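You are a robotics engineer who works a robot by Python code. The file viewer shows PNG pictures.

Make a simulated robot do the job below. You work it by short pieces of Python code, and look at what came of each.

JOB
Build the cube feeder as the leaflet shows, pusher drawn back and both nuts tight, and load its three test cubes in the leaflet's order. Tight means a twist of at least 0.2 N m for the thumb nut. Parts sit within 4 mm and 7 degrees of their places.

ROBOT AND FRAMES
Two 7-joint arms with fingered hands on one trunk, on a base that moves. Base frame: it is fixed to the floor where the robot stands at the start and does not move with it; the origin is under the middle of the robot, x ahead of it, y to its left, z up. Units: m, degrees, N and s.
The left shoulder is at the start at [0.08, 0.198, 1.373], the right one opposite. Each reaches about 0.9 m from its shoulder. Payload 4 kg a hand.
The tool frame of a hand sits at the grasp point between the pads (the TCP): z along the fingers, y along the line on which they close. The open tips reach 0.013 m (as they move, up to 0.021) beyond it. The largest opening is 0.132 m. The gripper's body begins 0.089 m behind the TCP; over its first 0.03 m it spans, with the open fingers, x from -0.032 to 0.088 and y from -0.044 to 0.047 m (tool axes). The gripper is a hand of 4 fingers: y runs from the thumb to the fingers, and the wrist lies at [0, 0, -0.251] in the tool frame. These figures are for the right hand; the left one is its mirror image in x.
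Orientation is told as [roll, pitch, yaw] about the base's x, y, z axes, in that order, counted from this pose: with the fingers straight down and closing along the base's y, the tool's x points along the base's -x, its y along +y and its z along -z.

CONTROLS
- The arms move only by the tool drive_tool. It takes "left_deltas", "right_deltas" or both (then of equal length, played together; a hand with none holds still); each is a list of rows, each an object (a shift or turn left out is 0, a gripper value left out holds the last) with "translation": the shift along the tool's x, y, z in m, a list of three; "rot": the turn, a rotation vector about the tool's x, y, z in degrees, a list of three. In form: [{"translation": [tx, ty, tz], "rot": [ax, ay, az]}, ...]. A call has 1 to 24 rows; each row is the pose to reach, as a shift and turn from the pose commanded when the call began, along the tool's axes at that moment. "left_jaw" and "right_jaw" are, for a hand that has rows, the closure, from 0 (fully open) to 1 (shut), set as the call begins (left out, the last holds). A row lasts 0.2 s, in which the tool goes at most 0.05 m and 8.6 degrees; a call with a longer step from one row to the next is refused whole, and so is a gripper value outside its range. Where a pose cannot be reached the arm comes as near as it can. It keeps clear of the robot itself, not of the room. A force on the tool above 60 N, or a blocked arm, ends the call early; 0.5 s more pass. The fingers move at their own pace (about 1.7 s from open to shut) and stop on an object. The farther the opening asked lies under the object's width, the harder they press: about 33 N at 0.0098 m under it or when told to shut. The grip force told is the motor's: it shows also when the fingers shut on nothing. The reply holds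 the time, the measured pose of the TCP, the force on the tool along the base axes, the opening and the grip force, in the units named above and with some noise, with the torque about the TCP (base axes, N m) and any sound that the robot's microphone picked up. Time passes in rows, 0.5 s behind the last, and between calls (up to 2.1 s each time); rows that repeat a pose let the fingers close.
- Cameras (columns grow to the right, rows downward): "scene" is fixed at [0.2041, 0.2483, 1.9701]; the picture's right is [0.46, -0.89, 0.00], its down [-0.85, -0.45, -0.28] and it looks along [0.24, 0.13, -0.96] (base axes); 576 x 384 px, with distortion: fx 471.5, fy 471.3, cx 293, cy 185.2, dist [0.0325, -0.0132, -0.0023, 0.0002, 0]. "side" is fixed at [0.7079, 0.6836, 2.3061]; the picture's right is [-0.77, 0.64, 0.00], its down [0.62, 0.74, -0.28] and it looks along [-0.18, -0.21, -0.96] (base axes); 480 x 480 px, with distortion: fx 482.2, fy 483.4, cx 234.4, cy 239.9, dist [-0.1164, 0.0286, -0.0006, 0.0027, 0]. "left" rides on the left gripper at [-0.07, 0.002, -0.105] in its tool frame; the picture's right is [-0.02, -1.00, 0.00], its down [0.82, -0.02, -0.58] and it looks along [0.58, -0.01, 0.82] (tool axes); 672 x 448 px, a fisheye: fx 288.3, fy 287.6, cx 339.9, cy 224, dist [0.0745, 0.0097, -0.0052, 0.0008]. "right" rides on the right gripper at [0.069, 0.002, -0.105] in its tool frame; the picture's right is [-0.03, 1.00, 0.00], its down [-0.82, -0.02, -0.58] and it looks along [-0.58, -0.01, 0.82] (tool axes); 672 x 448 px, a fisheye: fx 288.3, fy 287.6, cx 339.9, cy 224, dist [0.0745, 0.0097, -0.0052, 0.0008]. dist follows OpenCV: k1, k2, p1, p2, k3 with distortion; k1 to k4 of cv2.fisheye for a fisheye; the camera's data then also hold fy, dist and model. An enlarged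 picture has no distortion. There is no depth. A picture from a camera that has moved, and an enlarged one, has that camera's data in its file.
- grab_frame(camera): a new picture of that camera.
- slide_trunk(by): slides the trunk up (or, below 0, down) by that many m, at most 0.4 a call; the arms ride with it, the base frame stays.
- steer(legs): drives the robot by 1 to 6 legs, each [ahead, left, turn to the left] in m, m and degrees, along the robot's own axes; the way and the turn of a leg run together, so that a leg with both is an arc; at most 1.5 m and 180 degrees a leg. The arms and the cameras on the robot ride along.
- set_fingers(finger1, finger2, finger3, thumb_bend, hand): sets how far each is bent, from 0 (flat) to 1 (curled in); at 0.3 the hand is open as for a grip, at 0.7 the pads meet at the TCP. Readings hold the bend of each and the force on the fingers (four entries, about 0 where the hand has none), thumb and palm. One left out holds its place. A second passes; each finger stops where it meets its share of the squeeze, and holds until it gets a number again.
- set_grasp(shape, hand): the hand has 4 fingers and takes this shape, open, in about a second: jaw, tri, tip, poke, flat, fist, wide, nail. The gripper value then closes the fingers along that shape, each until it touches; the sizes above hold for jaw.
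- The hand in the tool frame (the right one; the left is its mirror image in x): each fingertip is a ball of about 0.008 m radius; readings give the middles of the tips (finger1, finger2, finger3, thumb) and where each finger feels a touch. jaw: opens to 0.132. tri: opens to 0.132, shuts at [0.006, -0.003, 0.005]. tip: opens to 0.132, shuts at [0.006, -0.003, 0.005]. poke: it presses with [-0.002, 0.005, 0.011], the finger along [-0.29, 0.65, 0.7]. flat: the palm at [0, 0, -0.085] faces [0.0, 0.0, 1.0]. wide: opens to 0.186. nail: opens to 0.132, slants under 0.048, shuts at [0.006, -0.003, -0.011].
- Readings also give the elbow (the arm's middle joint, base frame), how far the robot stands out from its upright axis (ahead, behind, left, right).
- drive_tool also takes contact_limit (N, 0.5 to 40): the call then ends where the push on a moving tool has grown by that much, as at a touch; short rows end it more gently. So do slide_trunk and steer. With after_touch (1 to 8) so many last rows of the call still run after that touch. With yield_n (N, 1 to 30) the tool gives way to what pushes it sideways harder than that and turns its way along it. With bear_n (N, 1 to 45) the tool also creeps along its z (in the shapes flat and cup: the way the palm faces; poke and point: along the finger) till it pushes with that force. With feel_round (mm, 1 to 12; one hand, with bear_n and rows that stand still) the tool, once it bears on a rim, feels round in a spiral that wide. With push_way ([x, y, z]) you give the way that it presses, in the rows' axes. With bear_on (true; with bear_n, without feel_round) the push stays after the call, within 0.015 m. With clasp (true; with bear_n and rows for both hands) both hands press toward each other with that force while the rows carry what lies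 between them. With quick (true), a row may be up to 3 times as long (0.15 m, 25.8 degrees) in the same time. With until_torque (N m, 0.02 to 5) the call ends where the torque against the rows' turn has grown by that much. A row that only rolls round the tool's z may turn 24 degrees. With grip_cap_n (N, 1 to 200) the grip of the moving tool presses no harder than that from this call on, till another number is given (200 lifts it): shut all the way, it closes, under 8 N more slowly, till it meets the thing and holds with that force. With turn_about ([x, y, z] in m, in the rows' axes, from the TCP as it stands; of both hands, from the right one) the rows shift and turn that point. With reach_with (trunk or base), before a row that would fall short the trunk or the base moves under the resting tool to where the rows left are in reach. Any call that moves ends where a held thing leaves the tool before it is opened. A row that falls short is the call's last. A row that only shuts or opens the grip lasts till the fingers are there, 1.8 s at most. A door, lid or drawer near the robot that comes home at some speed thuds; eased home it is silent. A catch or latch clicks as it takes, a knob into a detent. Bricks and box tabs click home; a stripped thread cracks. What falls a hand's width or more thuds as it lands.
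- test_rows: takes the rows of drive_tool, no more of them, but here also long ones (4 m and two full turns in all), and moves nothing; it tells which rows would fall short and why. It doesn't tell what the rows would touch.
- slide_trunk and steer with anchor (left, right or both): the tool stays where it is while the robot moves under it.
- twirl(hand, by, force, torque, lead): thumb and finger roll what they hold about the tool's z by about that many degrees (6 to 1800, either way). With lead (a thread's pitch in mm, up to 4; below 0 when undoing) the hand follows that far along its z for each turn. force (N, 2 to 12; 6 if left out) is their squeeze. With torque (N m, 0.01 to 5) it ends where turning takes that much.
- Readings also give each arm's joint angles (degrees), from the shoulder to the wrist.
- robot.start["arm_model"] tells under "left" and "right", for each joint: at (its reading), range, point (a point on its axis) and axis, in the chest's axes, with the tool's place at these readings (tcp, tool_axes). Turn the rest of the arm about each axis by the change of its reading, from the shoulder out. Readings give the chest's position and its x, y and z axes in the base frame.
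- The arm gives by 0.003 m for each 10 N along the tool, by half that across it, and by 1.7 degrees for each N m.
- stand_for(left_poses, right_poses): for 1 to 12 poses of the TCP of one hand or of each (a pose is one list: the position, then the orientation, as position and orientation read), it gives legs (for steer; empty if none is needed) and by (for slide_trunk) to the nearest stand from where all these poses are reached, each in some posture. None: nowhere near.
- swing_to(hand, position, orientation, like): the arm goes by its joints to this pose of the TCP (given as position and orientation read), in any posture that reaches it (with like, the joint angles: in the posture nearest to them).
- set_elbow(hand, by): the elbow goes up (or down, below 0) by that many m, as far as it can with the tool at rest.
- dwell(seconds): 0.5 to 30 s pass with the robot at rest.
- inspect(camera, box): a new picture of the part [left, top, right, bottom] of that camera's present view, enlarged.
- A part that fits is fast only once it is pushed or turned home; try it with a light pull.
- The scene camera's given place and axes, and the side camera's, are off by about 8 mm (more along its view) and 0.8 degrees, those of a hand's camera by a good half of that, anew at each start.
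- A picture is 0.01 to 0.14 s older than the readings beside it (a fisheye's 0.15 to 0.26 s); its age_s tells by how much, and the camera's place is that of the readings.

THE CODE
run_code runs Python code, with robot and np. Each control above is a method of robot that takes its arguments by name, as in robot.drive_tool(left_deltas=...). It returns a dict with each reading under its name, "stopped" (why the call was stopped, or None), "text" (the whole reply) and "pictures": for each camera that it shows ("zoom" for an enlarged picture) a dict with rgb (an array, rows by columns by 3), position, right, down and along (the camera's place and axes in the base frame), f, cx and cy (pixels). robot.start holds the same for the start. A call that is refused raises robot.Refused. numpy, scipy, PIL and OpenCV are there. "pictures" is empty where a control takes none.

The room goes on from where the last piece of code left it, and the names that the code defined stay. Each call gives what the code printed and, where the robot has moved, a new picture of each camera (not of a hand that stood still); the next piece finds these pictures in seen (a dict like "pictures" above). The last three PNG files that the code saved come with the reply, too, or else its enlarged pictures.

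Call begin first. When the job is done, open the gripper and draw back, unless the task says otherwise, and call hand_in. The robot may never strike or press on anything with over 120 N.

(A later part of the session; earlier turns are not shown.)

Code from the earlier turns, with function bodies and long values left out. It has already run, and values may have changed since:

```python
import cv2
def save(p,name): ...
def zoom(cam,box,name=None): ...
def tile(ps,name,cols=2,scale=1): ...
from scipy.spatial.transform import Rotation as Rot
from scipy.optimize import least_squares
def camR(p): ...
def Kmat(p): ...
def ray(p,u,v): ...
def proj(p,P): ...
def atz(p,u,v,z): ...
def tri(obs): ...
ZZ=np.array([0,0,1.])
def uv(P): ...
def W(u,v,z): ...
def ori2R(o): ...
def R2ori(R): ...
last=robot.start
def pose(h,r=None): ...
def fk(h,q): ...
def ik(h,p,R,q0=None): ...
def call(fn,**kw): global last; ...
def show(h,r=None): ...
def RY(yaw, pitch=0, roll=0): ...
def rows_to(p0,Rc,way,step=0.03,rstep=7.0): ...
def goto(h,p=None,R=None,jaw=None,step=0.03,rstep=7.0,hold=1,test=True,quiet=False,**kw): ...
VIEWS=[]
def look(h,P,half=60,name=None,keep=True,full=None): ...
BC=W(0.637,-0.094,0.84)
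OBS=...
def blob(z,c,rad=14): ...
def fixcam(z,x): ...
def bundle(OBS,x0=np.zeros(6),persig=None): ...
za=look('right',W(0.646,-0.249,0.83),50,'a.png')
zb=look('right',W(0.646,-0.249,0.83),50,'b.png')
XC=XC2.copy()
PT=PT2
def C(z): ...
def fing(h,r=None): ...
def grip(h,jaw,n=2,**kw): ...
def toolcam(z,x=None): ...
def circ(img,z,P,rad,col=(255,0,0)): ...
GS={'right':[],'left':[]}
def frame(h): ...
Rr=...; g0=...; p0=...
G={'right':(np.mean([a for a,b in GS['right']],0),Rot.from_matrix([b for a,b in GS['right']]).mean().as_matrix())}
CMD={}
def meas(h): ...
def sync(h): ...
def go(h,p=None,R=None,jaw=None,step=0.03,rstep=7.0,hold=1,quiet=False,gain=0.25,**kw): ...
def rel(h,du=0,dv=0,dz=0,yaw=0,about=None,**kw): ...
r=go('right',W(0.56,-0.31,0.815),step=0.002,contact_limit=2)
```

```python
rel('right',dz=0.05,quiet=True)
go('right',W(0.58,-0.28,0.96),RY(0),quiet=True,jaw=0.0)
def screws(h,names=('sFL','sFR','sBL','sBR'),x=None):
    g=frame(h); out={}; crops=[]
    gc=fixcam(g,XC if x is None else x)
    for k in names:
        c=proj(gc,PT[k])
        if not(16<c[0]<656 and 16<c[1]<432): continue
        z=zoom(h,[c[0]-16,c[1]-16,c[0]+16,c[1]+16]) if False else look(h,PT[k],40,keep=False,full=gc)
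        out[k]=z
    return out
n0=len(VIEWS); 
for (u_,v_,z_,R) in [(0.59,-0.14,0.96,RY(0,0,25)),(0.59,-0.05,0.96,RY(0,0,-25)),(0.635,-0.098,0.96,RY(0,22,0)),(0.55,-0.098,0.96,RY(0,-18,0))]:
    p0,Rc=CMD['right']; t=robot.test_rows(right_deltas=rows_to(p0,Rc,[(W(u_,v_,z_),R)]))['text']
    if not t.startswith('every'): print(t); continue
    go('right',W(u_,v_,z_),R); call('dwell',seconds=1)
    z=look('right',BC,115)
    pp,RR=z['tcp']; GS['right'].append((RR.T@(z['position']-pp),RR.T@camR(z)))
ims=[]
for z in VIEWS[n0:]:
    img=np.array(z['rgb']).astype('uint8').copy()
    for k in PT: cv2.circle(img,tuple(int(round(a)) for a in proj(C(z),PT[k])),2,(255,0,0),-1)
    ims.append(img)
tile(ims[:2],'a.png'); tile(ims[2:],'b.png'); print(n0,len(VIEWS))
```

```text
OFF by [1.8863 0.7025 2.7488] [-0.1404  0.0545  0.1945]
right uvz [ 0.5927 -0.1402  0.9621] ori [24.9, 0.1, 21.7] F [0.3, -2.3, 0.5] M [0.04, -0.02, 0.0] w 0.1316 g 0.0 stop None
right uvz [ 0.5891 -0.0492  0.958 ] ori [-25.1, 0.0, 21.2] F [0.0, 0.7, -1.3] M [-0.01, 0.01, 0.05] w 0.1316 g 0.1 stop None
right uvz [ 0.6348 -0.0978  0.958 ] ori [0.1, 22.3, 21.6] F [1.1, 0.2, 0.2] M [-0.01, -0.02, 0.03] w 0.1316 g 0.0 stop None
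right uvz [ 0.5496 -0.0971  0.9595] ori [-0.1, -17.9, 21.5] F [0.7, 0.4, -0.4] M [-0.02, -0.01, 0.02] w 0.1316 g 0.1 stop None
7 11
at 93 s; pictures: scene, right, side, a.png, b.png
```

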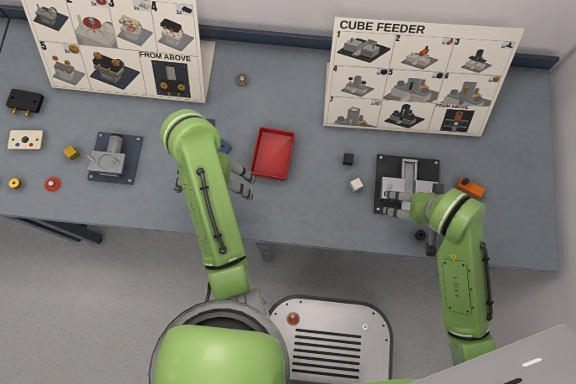

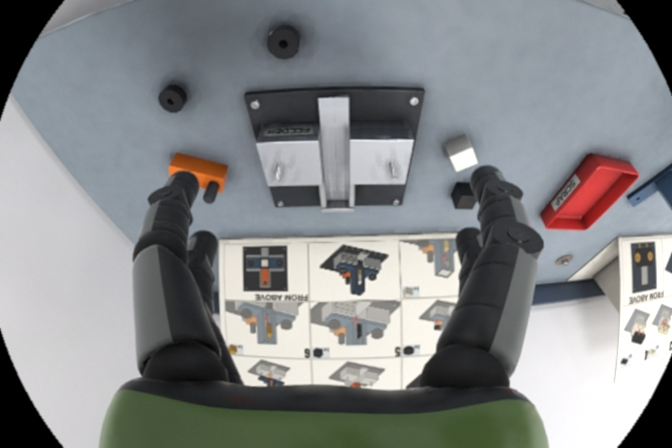

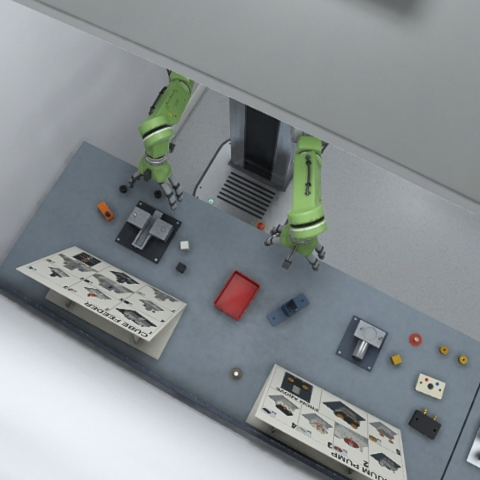

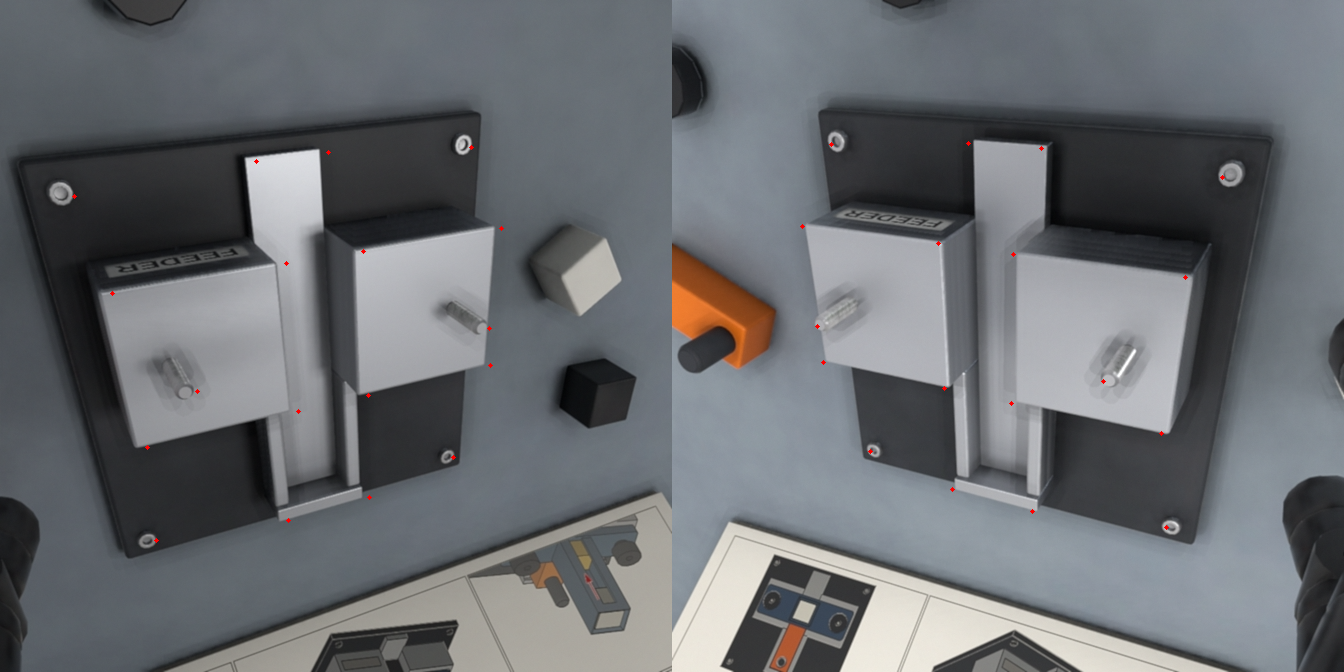

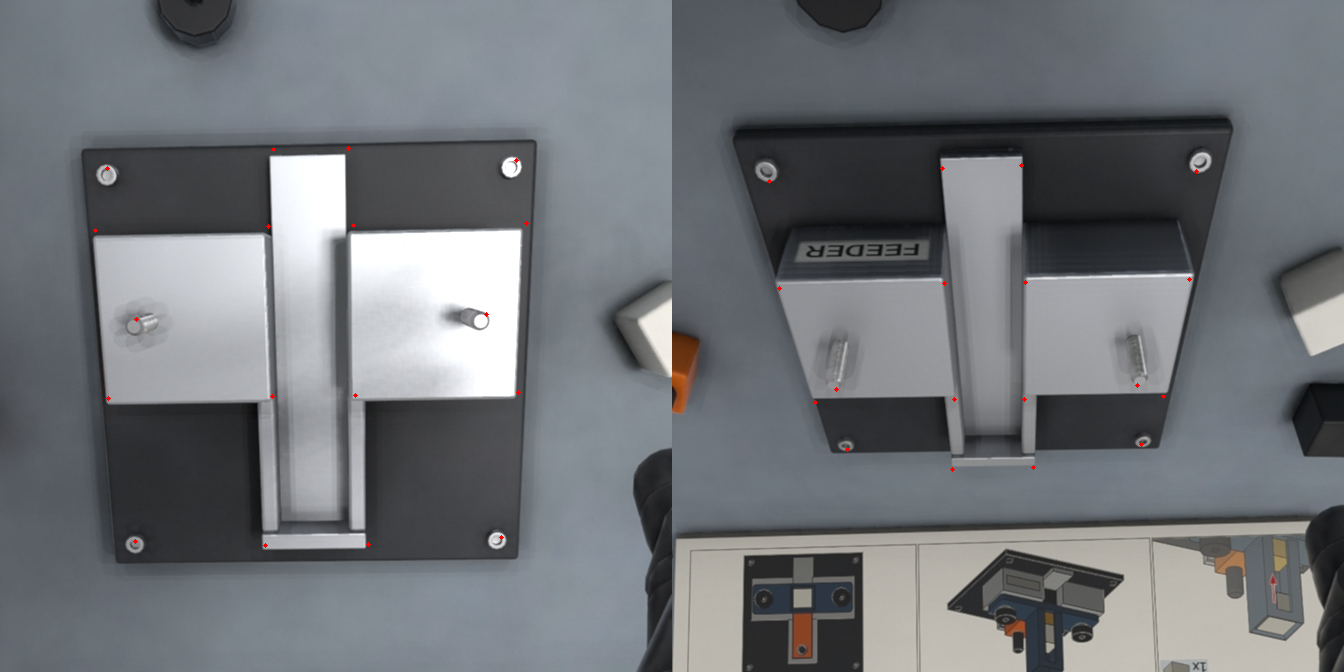

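```python
OBS[7]={'sFR':(61,193),'sFL':(463,144),'sBR':(148,540),'sBL':(448,456),'stR':(185,392),'stL':(481,327),'fR':(246,157),'fL':(319,150),'LbFO':(494,226),'LbBO':(484,364),'RbBO':(136,446),'RbBI':(288,410),'wR':(279,520),'wL':(362,496)}
OBS[8]={'sFR':(836-672,141),'sFL':(1231-672,174),'sBR':(874-672,450),'sBL':(1171-672,526),'stL':(1110-672,381),'fR':(975-672,141),'fL':(1049-672,146),'LbBO':(1169-672,433),'RbBI':(949-672,386),'wL':(1038-672,510),'wR':(957-672,488)}
OBS[9]={'sFR':(107,174),'sFL':(511,167),'sBR':(135,544),'sBL':(497,540),'stR':(134,326),'stL':(481,321),'fR':(271,156),'fL':(345,155),'RbFO':(94,237),'RbBO':(107,402),'RbBI':(269,400),'LbFI':(351,232),'LbFO':(521,230),'LbBO':(515,396),'LbBI':(351,399),'wR':(263,548),'wL':(365,547)}
OBS[10]={'sFR':(766-672,170),'sFL':(1200-672,161),'sBR':(846-672,444),'sBL':(1143-672,440),'fR':(942-672,158),'fL':(1022-672,156),'RbFO':(779-672,279),'LbFO':(1192-672,272),'wR':(952-672,466),'wL':(1034-672,465)}
for i in range(7,11):
    for k in OBS[i]:
        if k[0]=='s' and k[1]!='t':
            b=blob(VIEWS[i],OBS[i][k]); 
            if np.hypot(b[0]-OBS[i][k][0],b[1]-OBS[i][k][1])<2: OBS[i][k]=b
XC,PT,s=bundle(OBS,persig=(0.0006,0.0009))
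for k in PT: print(k,uv(PT[k]))
G['right']=(np.mean([a for a,b in GS['right']],0),Rot.from_matrix([b for a,b in GS['right']]).mean().as_matrix()); G_t,G_R=G['right']
tc=toolcam(VIEWS[0]); print(tc['position'],camR(tc))
A,B=C(za),C(zb)
for n,a,b in [('top knob-near',(505,406),(365,183)),('top far-near',(64,236),(191,576)),('top far-far',(7,391),(347,632)),('knobtop',(409,544),(424,363)),('bot knob-near',(493,334),(361,127))]:
    P,e=tri([(A,*a),(B,*b)]); print(n,uv(P),e)
```

```text
rms 0.507675239361514 max 3.3070519775355933 cam [ 3.3273 -3.1294 -5.4295] [-0.0086 -0.0823 -0.2151]
[[-0.2404 -0.2572  0.0776  0.0286  0.012  -0.0216]
 [ 0.336   0.034   0.3864 -0.0088  0.0451 -0.0313]
 [ 0.5508 -0.4631 -0.9903  0.007   0.0156  0.0263]
 [-0.9062  0.1009  0.4742  0.015  -0.08    0.0533]
 [ 0.0589  0.1429  0.6551 -0.0333 -0.003   0.0042]
 [ 0.3473  0.0277 -0.2038 -0.0343  0.0275 -0.0152]
 [ 0.4571  0.2783 -0.668   0.0088  0.0091 -0.0035]
 [-0.5702  0.1054  0.2146  0.017  -0.0268 -0.0134]]
LbBI [ 0.6485 -0.0848  0.8395]
LbBO [ 0.6485 -0.0305  0.8392]
LbFI [ 0.5945 -0.0846  0.8386]
LbFO [ 0.5948 -0.0305  0.8386]
RbBI [ 0.6485 -0.1124  0.8388]
RbBO [ 0.6484 -0.1668  0.8389]
RbFI [ 0.5943 -0.1118  0.8382]
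RbFO [ 0.5944 -0.1667  0.8385]
fL [ 0.568  -0.0855  0.8134]
fR [ 0.5678 -0.1111  0.814 ]
sBL [ 0.7098 -0.0281  0.811 ]
sBR [ 0.7097 -0.1694  0.8106]
sFL [ 0.5726 -0.028   0.8112]
sFR [ 0.5723 -0.1692  0.811 ]
stL [ 0.6217 -0.0466  0.86  ]
stR [ 0.6215 -0.1505  0.8596]
wL [ 0.7055 -0.08    0.8277]
wR [ 0.7054 -0.1174  0.8276]
[ 0.0755  0.0053 -0.1082] [[-0.023  -0.8164 -0.5771]
 [ 0.9997 -0.0168 -0.0162]
 [ 0.0035 -0.5773  0.8165]]
top knob-near [ 0.6524 -0.2245  0.8242] [0.0003643362341369445, 0.0003643362341370241]
top far-near [ 0.6274 -0.2804  0.8245] [5.5146576018857284e-05, 5.514657601867423e-05]
top far-far [ 0.649  -0.2907  0.8235] [0.00026481356781381054, 0.0002648135678136215]
knobtop [ 0.6591 -0.2378  0.8484] [0.00012831474573650185, 0.0001283147457367373]
bot knob-near [ 0.6521 -0.2246  0.8016] [0.0003959425835346497, 0.0003959425835347574]
at 93 s; pictures: none, as the robot has not moved
```

```python
TZ=0.801
PA=np.array([0.018,0,0.005])
def at(P,R,off=PA): return np.array(P)-R@off
go('right',W(0.60,-0.20,0.95),RY(0),quiet=True,jaw=0.72)
R=RY(65.9-90); knob=W(0.6591,-0.2378,0.838)
go('right',at(knob+ZZ*0.06,R),R)
go('right',at(knob+ZZ*0.025,R),R,hold=2)
def tipsoverlay(z,img=None,h='right'):
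    img=np.array(z['rgb']).astype('uint8').copy() if img is None else img
    for t in last[h+'_fingertips']: circ(img,toolcam(z),t,0.008)
    return img
def mark(img,z,P,col=(0,255,0),r=3):
    for q in np.atleast_2d(proj(z,P)): cv2.circle(img,(int(round(q[0]*16)),int(round(q[1]*16))),r*16,col,1,cv2.LINE_AA,4)
z=look('right',knob,80,keep=False); img=tipsoverlay(z); mark(img,C(z),W(0.6591,-0.2378,0.8484)); tile([img],'a.png',1); fing('right')
```

```text
right uvz [ 0.675  -0.246   0.9022] ori [0.0, 0.0, -2.5] F [0.0, 0.2, 0.0] M [0.03, 0.0, -0.02] w 0.0361 g 0.0 stop None
right uvz [ 0.6756 -0.2478  0.8676] ori [0.0, 0.0, -2.5] F [0.0, 0.2, -0.2] M [0.01, -0.01, 0.01] w 0.0362 g 0.0 stop None
  shape tip w 0.0362 g 0.0 bend [0.59, 0.59, 0.59, 0.59] ff [0.0, 0.0, 0.1, 0.0, 0.0, 0.0] tips [[0.0179, 0.0258, 0.0048], [-0.0177, 0.026, 0.0055], [-0.0175, -0.0264, 0.0056], [0.0183, -0.026, 0.0048]]
at 97 s; pictures: scene, right, side, a.png
```

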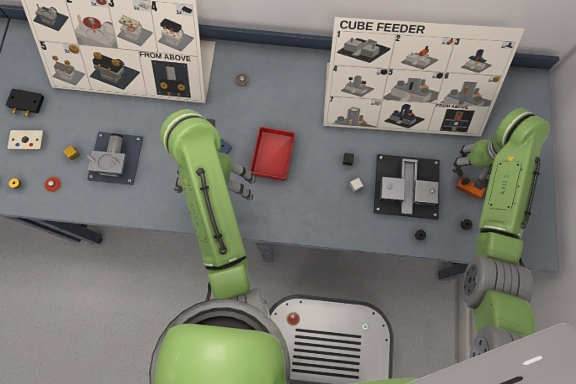

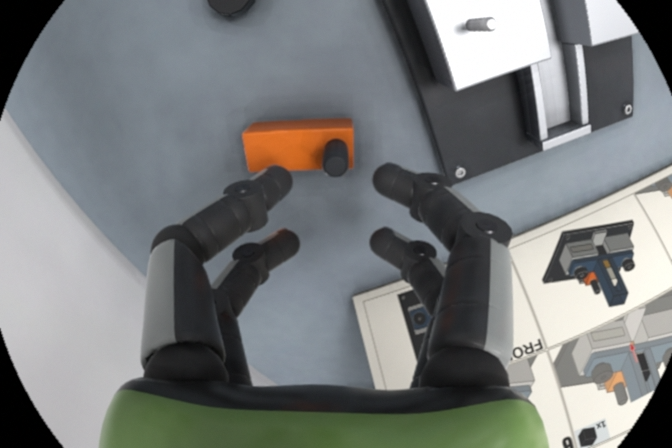

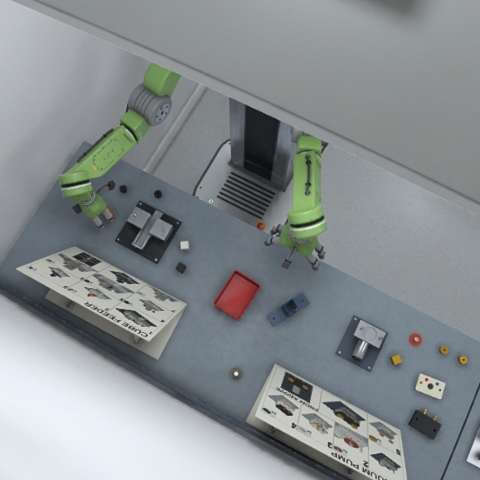

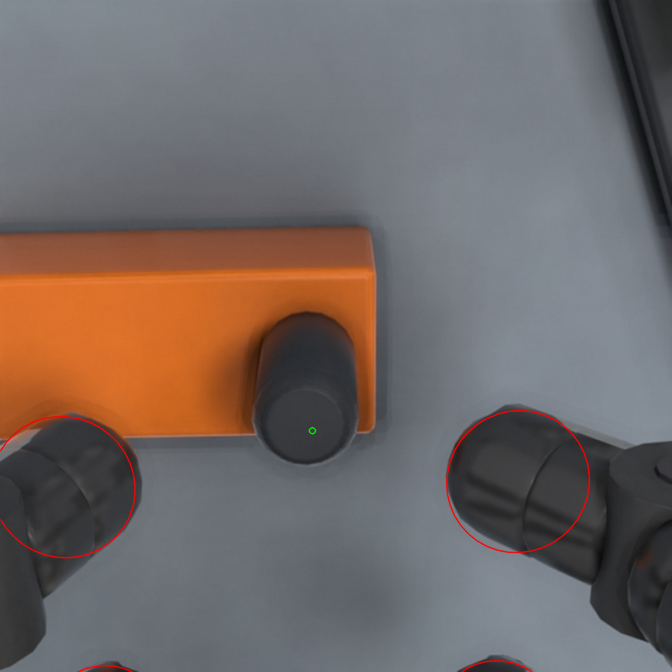

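```python
def tool_at(z,u_,v_,zt):
    o,d=ray(toolcam(z),u_,v_); return o+d*(zt-o[2])/d[2]
p,R=CMD['right']
k=tool_at(z,305,422,p[2]-0.8484); print(k)
d=R@np.array([k[0]-0.018,k[1],0])
go('right',p+d-ZZ*(p[2]-0.843),step=0.005,contact_limit=4,gain=0)
z=look('right',knob,80,keep=False); img=tipsoverlay(z); mark(img,toolcam(z),[0.018,0,0.843-0.8484]); tile([img],'a.png',1)
```

```text
[0.0192 0.0014 0.0195]
right uvz [ 0.6761 -0.2442  0.8453] ori [0.0, 0.0, -2.5] F [0.3, -0.2, 0.8] M [-0.01, -0.01, -0.02] w 0.0362 g 0.1 stop None
at 98 s; pictures: scene, right, side, a.png
```

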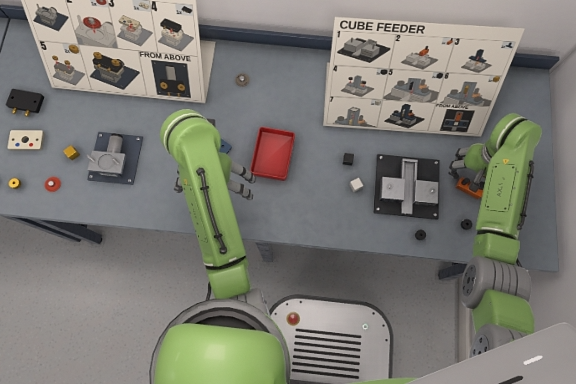

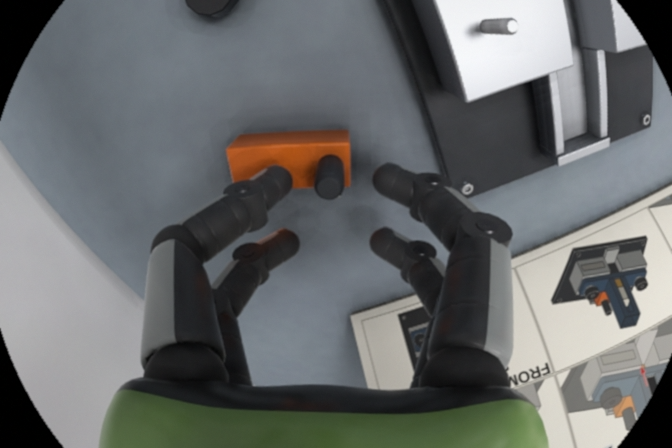

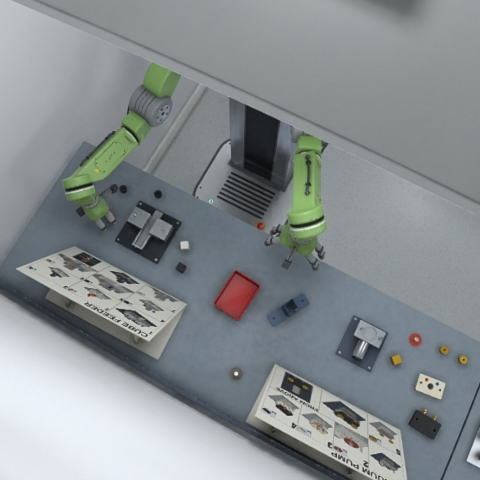

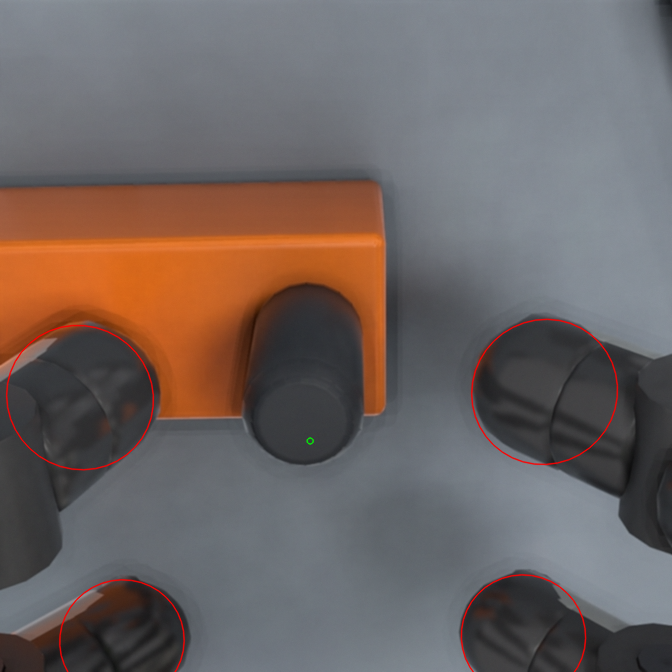

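```python
call('dwell',seconds=0.5)
pm,Rm=meas('right'); print(uv(pm),uv(CMD['right'][0]))
z=look('right',knob,80,keep=False)
k=tool_at(z,303,420,0.8442-0.8484); print(k)
p,R=CMD['right']
go('right',p+R@np.array([0.0013,-0.0005,0]),gain=0,hold=2)
r=grip('right',1.0,n=6,grip_cap_n=16); show('right'); print(r.get('right_touch'))
z=look('right',knob,80,keep=False); img=tipsoverlay(z); mark(img,toolcam(z),[0.018,0,0.8442-0.8484]); tile([img],'a.png',1)
```

```text
[ 0.6752 -0.2441  0.8453] [ 0.6749 -0.2439  0.843 ]
[ 0.0193 -0.0006 -0.0042]
right uvz [ 0.6722 -0.2449  0.8444] ori [0.0, 0.0, -2.5] F [-0.2, -0.6, -0.4] M [0.0, 0.02, -0.04] w 0.0362 g 0.0 stop None
  shape tip w 0.0002 g 4.6 bend [0.7, 0.7, 0.7, 0.7] ff [0.0, 0.0, 0.1, 0.0, 0.1, 0.0] tips [[0.0187, 0.0062, 0.0064], [-0.0181, 0.0069, 0.007], [-0.0178, -0.0068, 0.006], [0.0184, -0.0078, 0.0054]]
right uvz [ 0.6723 -0.2449  0.8444] ori [0.0, 0.0, -2.5] F [0.5, 0.4, -0.2] M [0.01, -0.02, 0.01] w 0.0002 g 4.6 stop stopped in row 6 (right hand): the held thing left the tool; the commanded pose is now the measured one
None
at 102 s; pictures: scene, right, side, a.png
```

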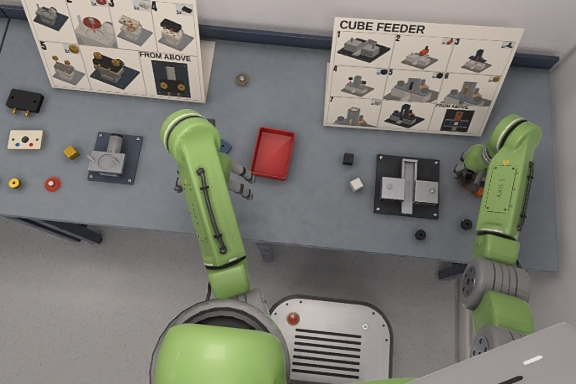

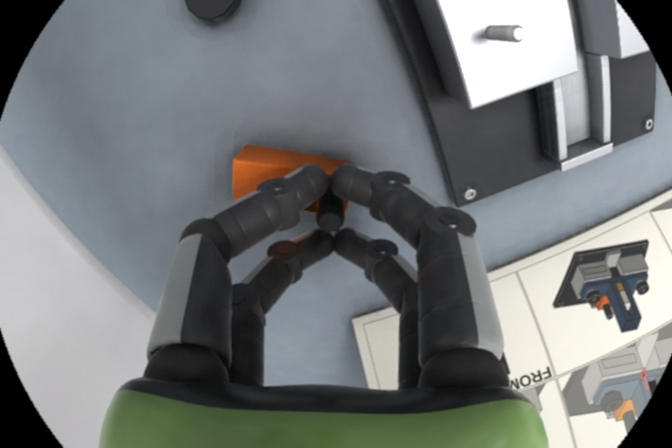

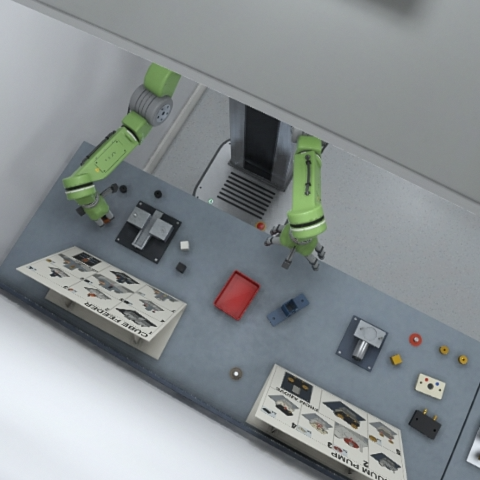

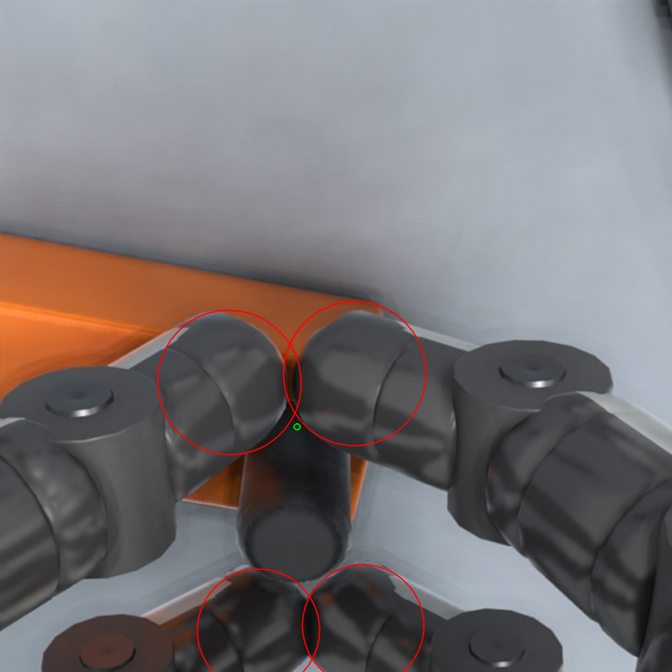

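```python
sync('right')
grip('right',0.62,n=3)
rel('right',dz=0.06,step=0.015)
go('right',W(0.655,-0.25,0.91),RY(76),hold=2)
z1=look('right',W(0.655,-0.26,0.82),60,'a.png',keep=False)
```

```text
shape tip w 0.0496 g 0.0 bend [0.55, 0.55, 0.55, 0.55] ff [0.1, 0.0, 0.1, 0.1, 0.0, 0.0] tips [[0.0176, 0.0326, 0.0046], [-0.0178, 0.033, 0.0047], [-0.0181, -0.0323, 0.005], [0.0183, -0.0324, 0.0056]]
right uvz [ 0.6722 -0.2432  0.9061] ori [0.0, -0.1, -2.5] F [0.6, -0.3, 0.0] M [-0.01, 0.02, 0.0] w 0.0496 g 0.2 stop None
right uvz [ 0.6548 -0.2499  0.9102] ori [0.0, 0.2, 97.4] F [0.2, 0.3, 0.3] M [-0.04, 0.0, -0.03] w 0.0496 g 0.1 stop None
at 108 s; pictures: scene, right, side, a.png
```

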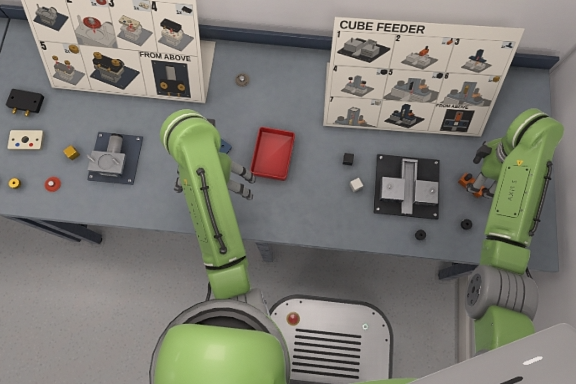

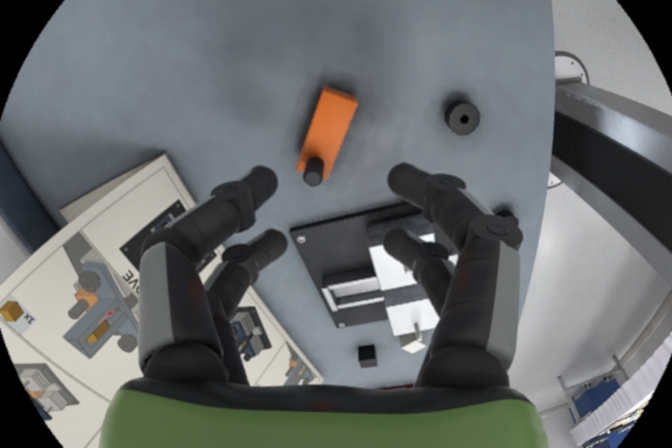

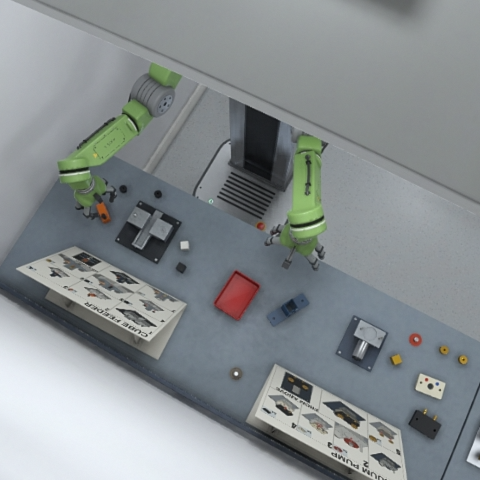

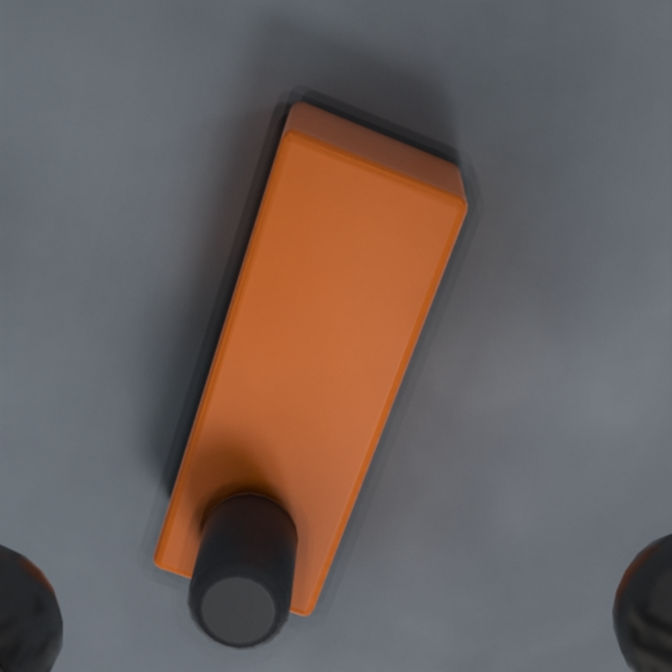

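```python
c=[uv(atz(C(z1),*q,0.8238)) for q in [(284,128),(470,205),(310,618),(152,565)]]
c=np.array(c); print(c, [np.linalg.norm(c[i]-c[(i+1)%4]) for i in range(4)])
ax=(c[2]+c[3]-c[0]-c[1]); ang=np.degrees(np.arctan2(ax[1],ax[0])); cen=c.mean(0); print(ang,cen)
ax/=np.linalg.norm(ax)
mid=cen+ax*(0.039-0.0308)
R=RY(ang)
go('right',W(mid[0],mid[1],0.87),R,jaw=0.66,hold=2)
go('right',W(mid[0],mid[1],0.845),R,step=0.01,hold=3)
def pusher_model(Pc,Rw):  # Pc top centre, Rw columns: along, lateral, up
    pts=np.array([[sx*0.0308,sy*0.012,sz] for sz in (0,-0.0225) for sx,sy in ((-1,-1),(-1,1),(1,1),(1,-1))])
    return Pc+pts@Rw.T
z1=look('right',W(*cen),80,keep=False); img=tipsoverlay(z1)
Rw=Rot.from_euler('z',21.5+ang,degrees=True).as_matrix()
mark(img,C(z1),pusher_model(W(*cen),Rw)); tile([img],'a.png',1)
```

```text
[[ 0.6494 -0.2945  0.8238]
 [ 0.6293 -0.2798  0.8238]
 [ 0.6657 -0.2299  0.8238]
 [ 0.6855 -0.2442  0.8238]] [np.float64(0.0248966465561842), np.float64(0.06179889485266364), np.float64(0.0244818107802364), np.float64(0.06199348211586527)]
54.15805784821613 [ 0.6575 -0.2621  0.8238]
right uvz [ 0.6619 -0.2549  0.8707] ori [0.0, 0.1, 75.5] F [0.5, 0.5, 0.1] M [0.02, -0.02, -0.02] w 0.045 g 0.1 stop None
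right uvz [ 0.6618 -0.2552  0.8462] ori [0.0, 0.1, 75.6] F [0.5, -0.1, -0.3] M [-0.01, -0.02, -0.02] w 0.045 g 0.1 stop None
at 111 s; pictures: scene, right, side, a.png
```

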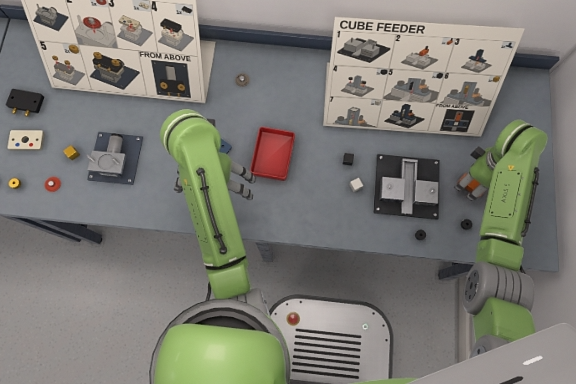

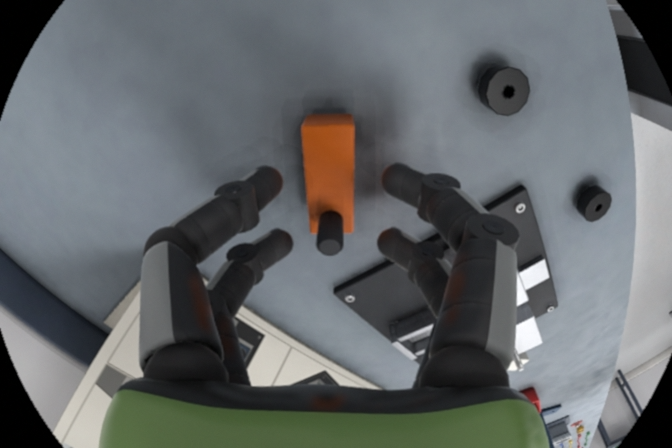

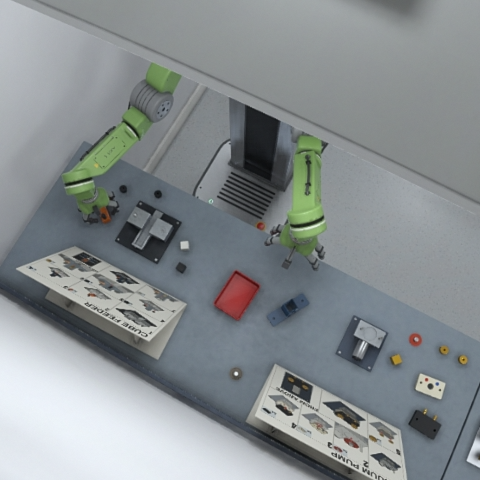

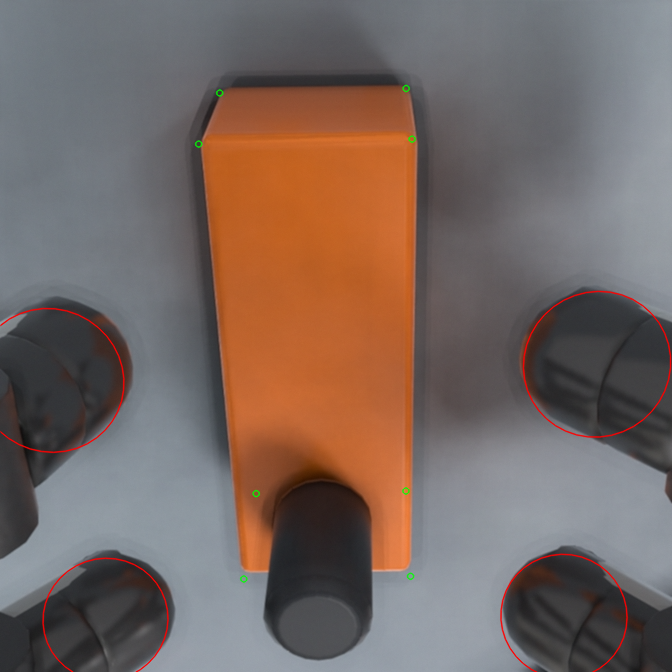

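```python
def fitpose(cam,M,px,x0,free=(0,1,2,5),Rbase=np.eye(3)):
    M=np.array(M,float);px=np.array(px,float); x0=np.array(x0,float); free=list(free)
    def full(y): x=x0.copy(); x[free]=y; return x
    def f(y):
        x=full(y); return (proj(cam,x[:3]+M@(Rot.from_rotvec(x[3:],degrees=True).as_matrix()@Rbase).T)-px).ravel()
    s=least_squares(f,x0[free],x_scale=[0.001 if i<3 else 1 for i in free]); x=full(s.x)
    print('fit mm',x[:3]*1000,'deg',x[3:],'rms',np.sqrt(np.mean(s.fun**2)).round(2)); return x
L2,W2,HP=0.0308,0.0122,0.0225
MP=[[L2,-W2,0],[L2,W2,0],[-L2,W2,0],[-L2,-W2,0]]
x=fitpose(toolcam(z1),MP+[[L2,-W2,HP],[L2,W2,HP]],[(201,139),(417,134),(412,572),(241,573),(221,87),(410,86)],[0.008,0,0.021,0,0,0])
print([tool_at(z1,*q,0.8455-0.8238) for q in [(201,139),(417,134),(412,572),(241,573)]])
```

```text
fit mm [ 8.0636 -1.6574 21.1778] deg [0.     0.     0.3924] rms 0.71
[array([ 0.0387, -0.0137,  0.0217]), array([0.0388, 0.0107, 0.0217]), array([-0.0233,  0.0105,  0.0217]), array([-0.023 , -0.0143,  0.0217])]
at 111 s; pictures: none, as the robot has not moved
```

```python
def trel(h,x=0,y=0,z=0,rz=0,**kw):
    p,R=CMD[h]; kw.setdefault('gain',0)
    return go(h,p+R@np.array([x,y,z]),R@Rot.from_euler('z',rz,degrees=True).as_matrix(),**kw)
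trel('right',0.0003,-0.0016,0.0208,0.3,step=0.007,hold=3)
r=grip('right',0.80,n=2,grip_cap_n=20)
r=grip('right',1.0,n=4); show('right'); print(r.get('right_touch'))
if not r['stopped']:
    r=rel('right',dz=0.012,step=0.004); fing('right'); print(r.get('right_touch'))
z1=look('right',W(*cen),85,keep=False); img=tipsoverlay(z1); tile([img],'a.png',1)
```

```text
right uvz [ 0.6637 -0.2568  0.8235] ori [0.0, 0.1, 75.6] F [0.4, -0.6, 0.5] M [0.03, -0.02, -0.02] w 0.045 g 0.0 stop None
  shape tip w 0.0265 g 2.8 bend [0.64, 0.63, 0.64, 0.62] ff [2.8, 2.5, 2.6, 0.0, 2.4, 0.0] tips [[0.0174, 0.0189, 0.0042], [-0.0176, 0.0201, 0.0034], [-0.0177, -0.0172, 0.0034], [0.0173, -0.0193, 0.0041]]
  shape tip w 0.0259 g 20.4 bend [0.65, 0.64, 0.65, 0.62] ff [15.5, 16.1, 16.2, 0.0, 15.6, 0.0] tips [[0.0172, 0.0172, 0.0045], [-0.0189, 0.0182, 0.0031], [-0.0184, -0.0173, 0.0038], [0.0182, -0.0179, 0.004]]
right uvz [ 0.6638 -0.2568  0.8233] ori [0.0, 0.1, 75.6] F [0.3, 0.2, -0.4] M [-0.01, -0.02, -0.03] w 0.0259 g 20.4 stop None
[[0.0185, 0.0118, 0.0042], [-0.0189, 0.0131, 0.0037], [-0.0179, -0.0115, 0.0046], [0.019, -0.0136, 0.0041]]
right uvz [ 0.6634 -0.2562  0.836 ] ori [-0.1, 0.1, 75.6] F [-0.5, 1.1, -0.1] M [0.0, 0.03, -0.03] w 0.0259 g 20.2 stop None
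  shape tip w 0.0259 g 20.2 bend [0.65, 0.64, 0.65, 0.62] ff [15.7, 16.2, 16.2, 0.0, 15.5, 0.0] tips [[0.0172, 0.0172, 0.0045], [-0.0189, 0.0182, 0.0031], [-0.0184, -0.0173, 0.0038], [0.0182, -0.0179, 0.004]]
[[0.0182, 0.0119, 0.0037], [-0.0186, 0.0132, 0.004], [-0.0177, -0.0121, 0.0043], [0.0189, -0.0127, 0.0046]]
at 116 s; pictures: scene, right, side, a.png
```

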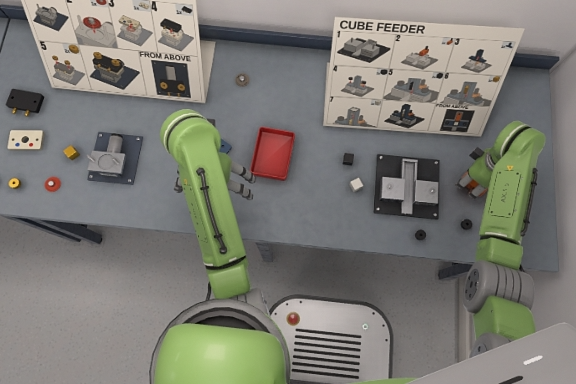

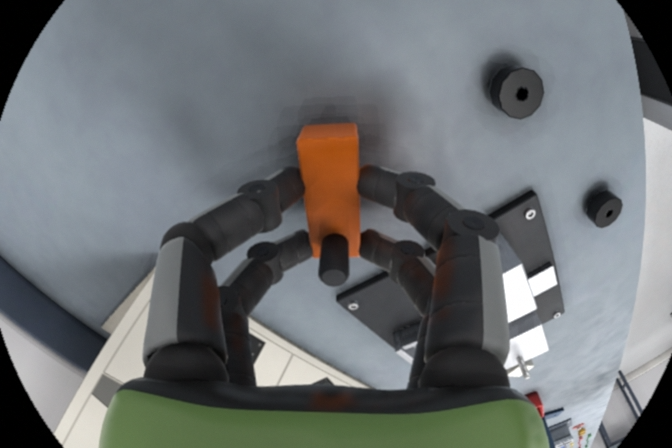

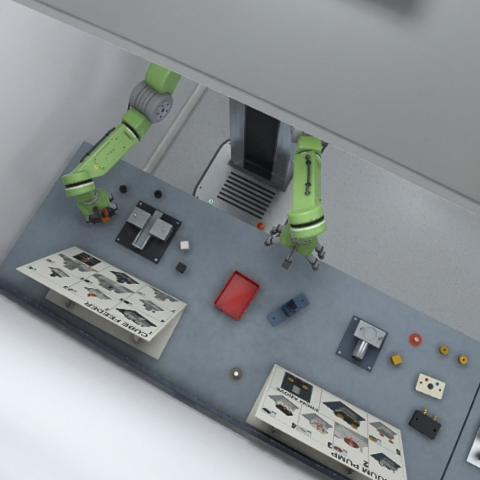

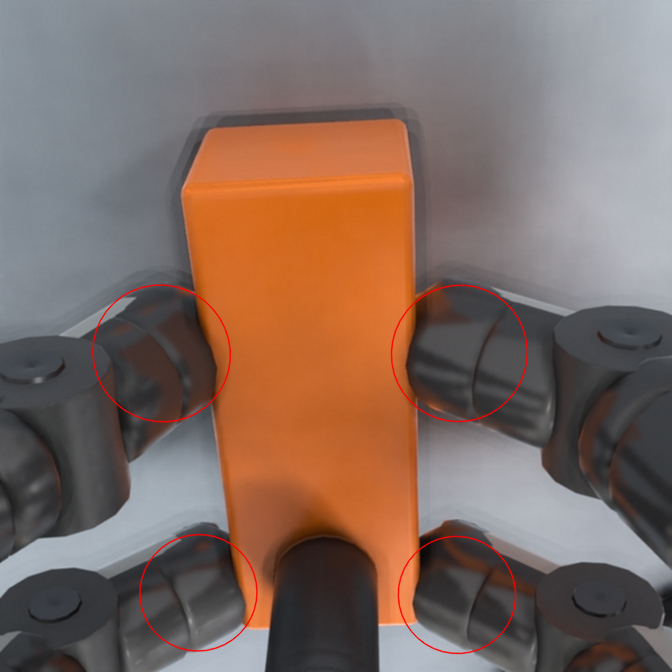

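```python
xp=fitpose(toolcam(z1),MP+[[L2,-W2,HP],[L2,W2,HP]],[(182,184),(414,175),(419,624),(237,627),(206,127),(405,118)],[0.008,0,0.001,0,0,0],free=range(6))
xp=fitpose(toolcam(z1),MP+[[L2,-W2,HP],[L2,W2,HP]],[(182,184),(414,175),(419,624),(237,627),(206,127),(405,118)],[0.008,0,0.001,0,0,0])
rel('right',dz=0.07,step=0.02,quiet=True)
VC=-0.0986
go('right',W(0.675,VC,0.905),RY(0),step=0.025,rstep=6)
go('right',W(0.675,VC,0.875),step=0.01,hold=3); fing('right')
z1=look('right',W(0.66,VC,0.83),125,keep=False); img=np.array(z1['rgb']).astype('uint8').copy()
mark(img,C(z1),list(PT.values()),r=2); tile([img],'a.png',1,1.5)
```

```text
fit mm [ 8.4925 -0.1296  1.3117] deg [-0.1939 -0.9705 -1.1412] rms 1.12
fit mm [ 8.5856 -0.0851  0.8574] deg [ 0.      0.     -1.0648] rms 1.72
right uvz [ 0.6626 -0.2549  0.8741] ori [0.0, 0.1, 75.6] F [0.4, -0.5, 0.8] M [0.0, -0.01, 0.02] w 0.0206 g 19.9 stop stopped in row 4 (right hand): the held thing left the tool; the commanded pose is now the measured one
right uvz [ 0.6759 -0.0974  0.9052] ori [0.1, -0.2, 21.4] F [-0.1, 0.5, -0.8] M [0.0, 0.0, -0.01] w 0.0205 g 19.8 stop None
  OFF by [3.0297 1.5804 5.0935] [ 0.2594 -0.397   0.1406]
right uvz [ 0.679  -0.0971  0.8802] ori [0.1, -0.5, 21.6] F [3.0, 2.4, 3.5] M [-0.01, -0.06, 0.06] w 0.0206 g 19.9 stop None
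  shape tip w 0.0206 g 19.9 bend [0.74, 0.66, 0.66, 0.66] ff [0.0, 16.1, 16.1, 0.1, 0.0, 0.0] tips [[0.0185, 0.0038, -0.0023], [-0.018, 0.0166, 0.0028], [-0.0177, -0.0159, 0.0037], [0.0184, -0.0082, -0.0001]]
at 122 s; pictures: scene, right, side, a.png
```

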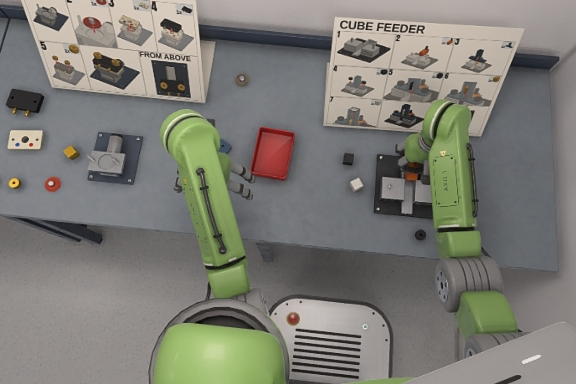

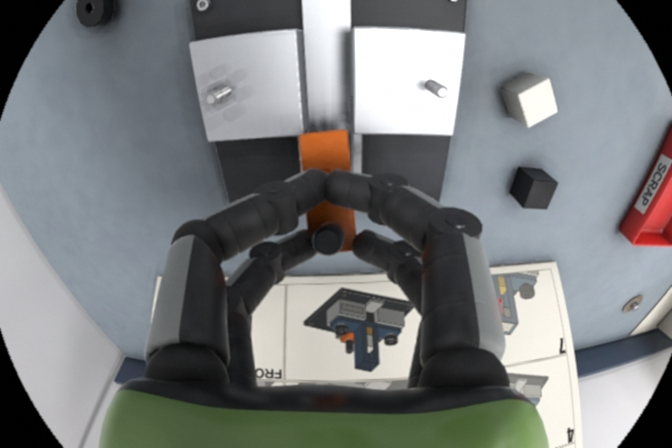

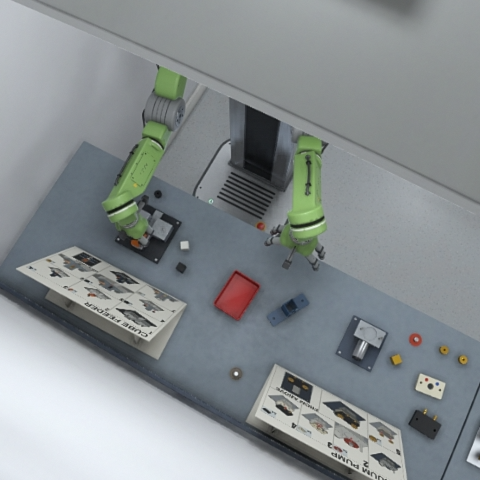

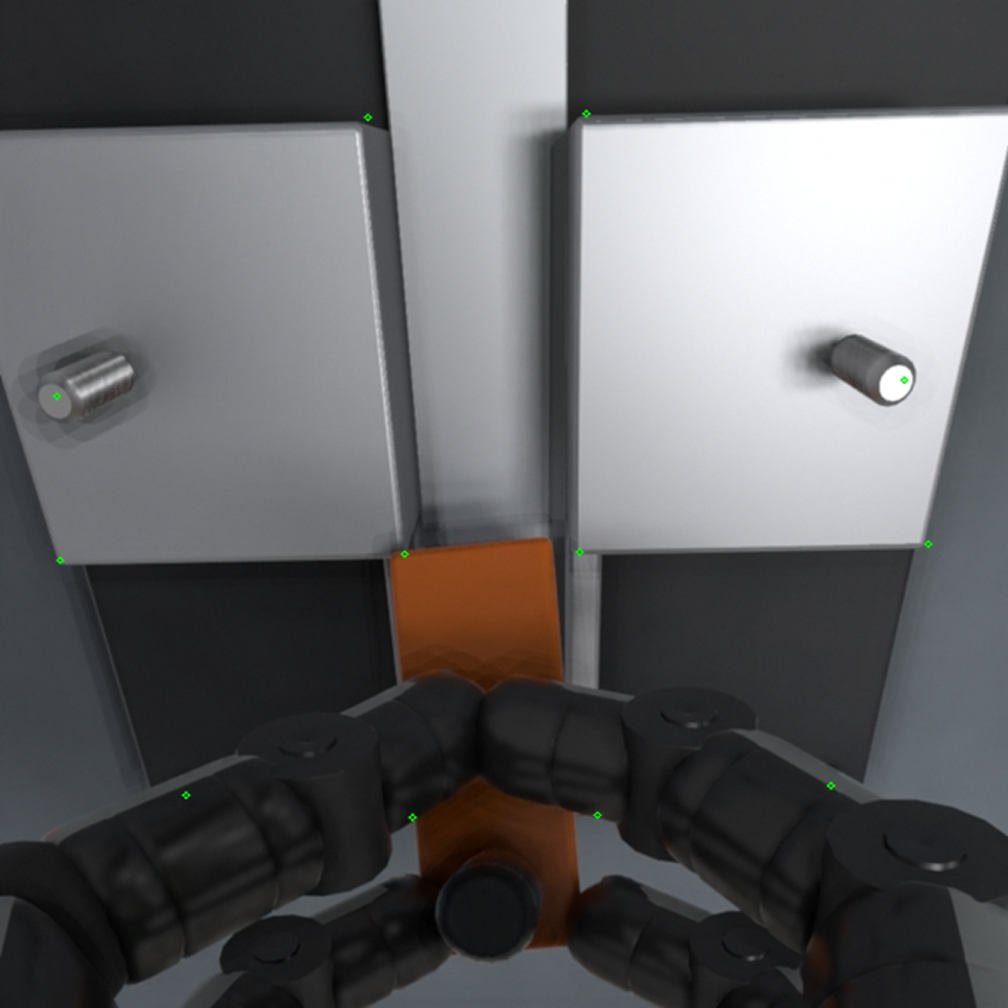

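```python
KN=[-0.0215,0,-0.0245]
MM=[MP[0],MP[1],MP[2],KN]
px=np.array([(389,555),(553,537),(584,946),(489,911)])/1.5
x=fitpose(toolcam(z1),MM,px,[0.005,0,0.015,0,-30,0],free=range(6))
Rm=Rot.from_rotvec(x[3:],degrees=True).as_matrix(); pm,Rt=meas('right')
allp=np.array(MP+[[a,b,HP] for a,b,c in MP]+[KN])
for q in allp: print(q,(x[:3]+Rm@q)*1000,uv(pm+Rt@(x[:3]+Rm@q)))
ps=[zoom('scene',[385,145,445,195]),zoom('side',[115,215,165,265])]; tile(ps,'a.png')
```

```text
fit mm [ 5.8164 -2.4573 18.1212] deg [  0.0695 -31.8366  -3.9861] rms 0.62
[ 0.0308 -0.0122  0.    ] [ 31.1109 -16.6711  34.1098] [ 0.6473 -0.1137  0.8457]
[0.0308 0.0122 0.    ] [32.7131  7.6713 34.5972] [ 0.6456 -0.0893  0.8452]
[-0.0308  0.0122  0.    ] [-19.4781  11.7566   2.1326] [ 0.6975 -0.0852  0.8782]
[-0.0308 -0.0122  0.    ] [-21.0802 -12.5859   1.6451] [ 0.6992 -0.1096  0.8786]
[ 0.0308 -0.0122  0.0225] [ 19.251  -16.2734  53.2261] [ 0.6593 -0.1132  0.8267]
[0.0308 0.0122 0.0225] [20.8532  8.0691 53.7136] [ 0.6576 -0.0889  0.8262]
[-0.0308  0.0122  0.0225] [-31.3379  12.1544  21.2489] [ 0.7095 -0.0848  0.8591]
[-0.0308 -0.0122  0.0225] [-32.9401 -12.1881  20.7615] [ 0.7112 -0.1091  0.8596]
[-0.0215  0.     -0.0245] [  0.5145  -1.4645 -14.0254] [ 0.6774 -0.0985  0.8941]
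at 124 s; pictures: a.png
```

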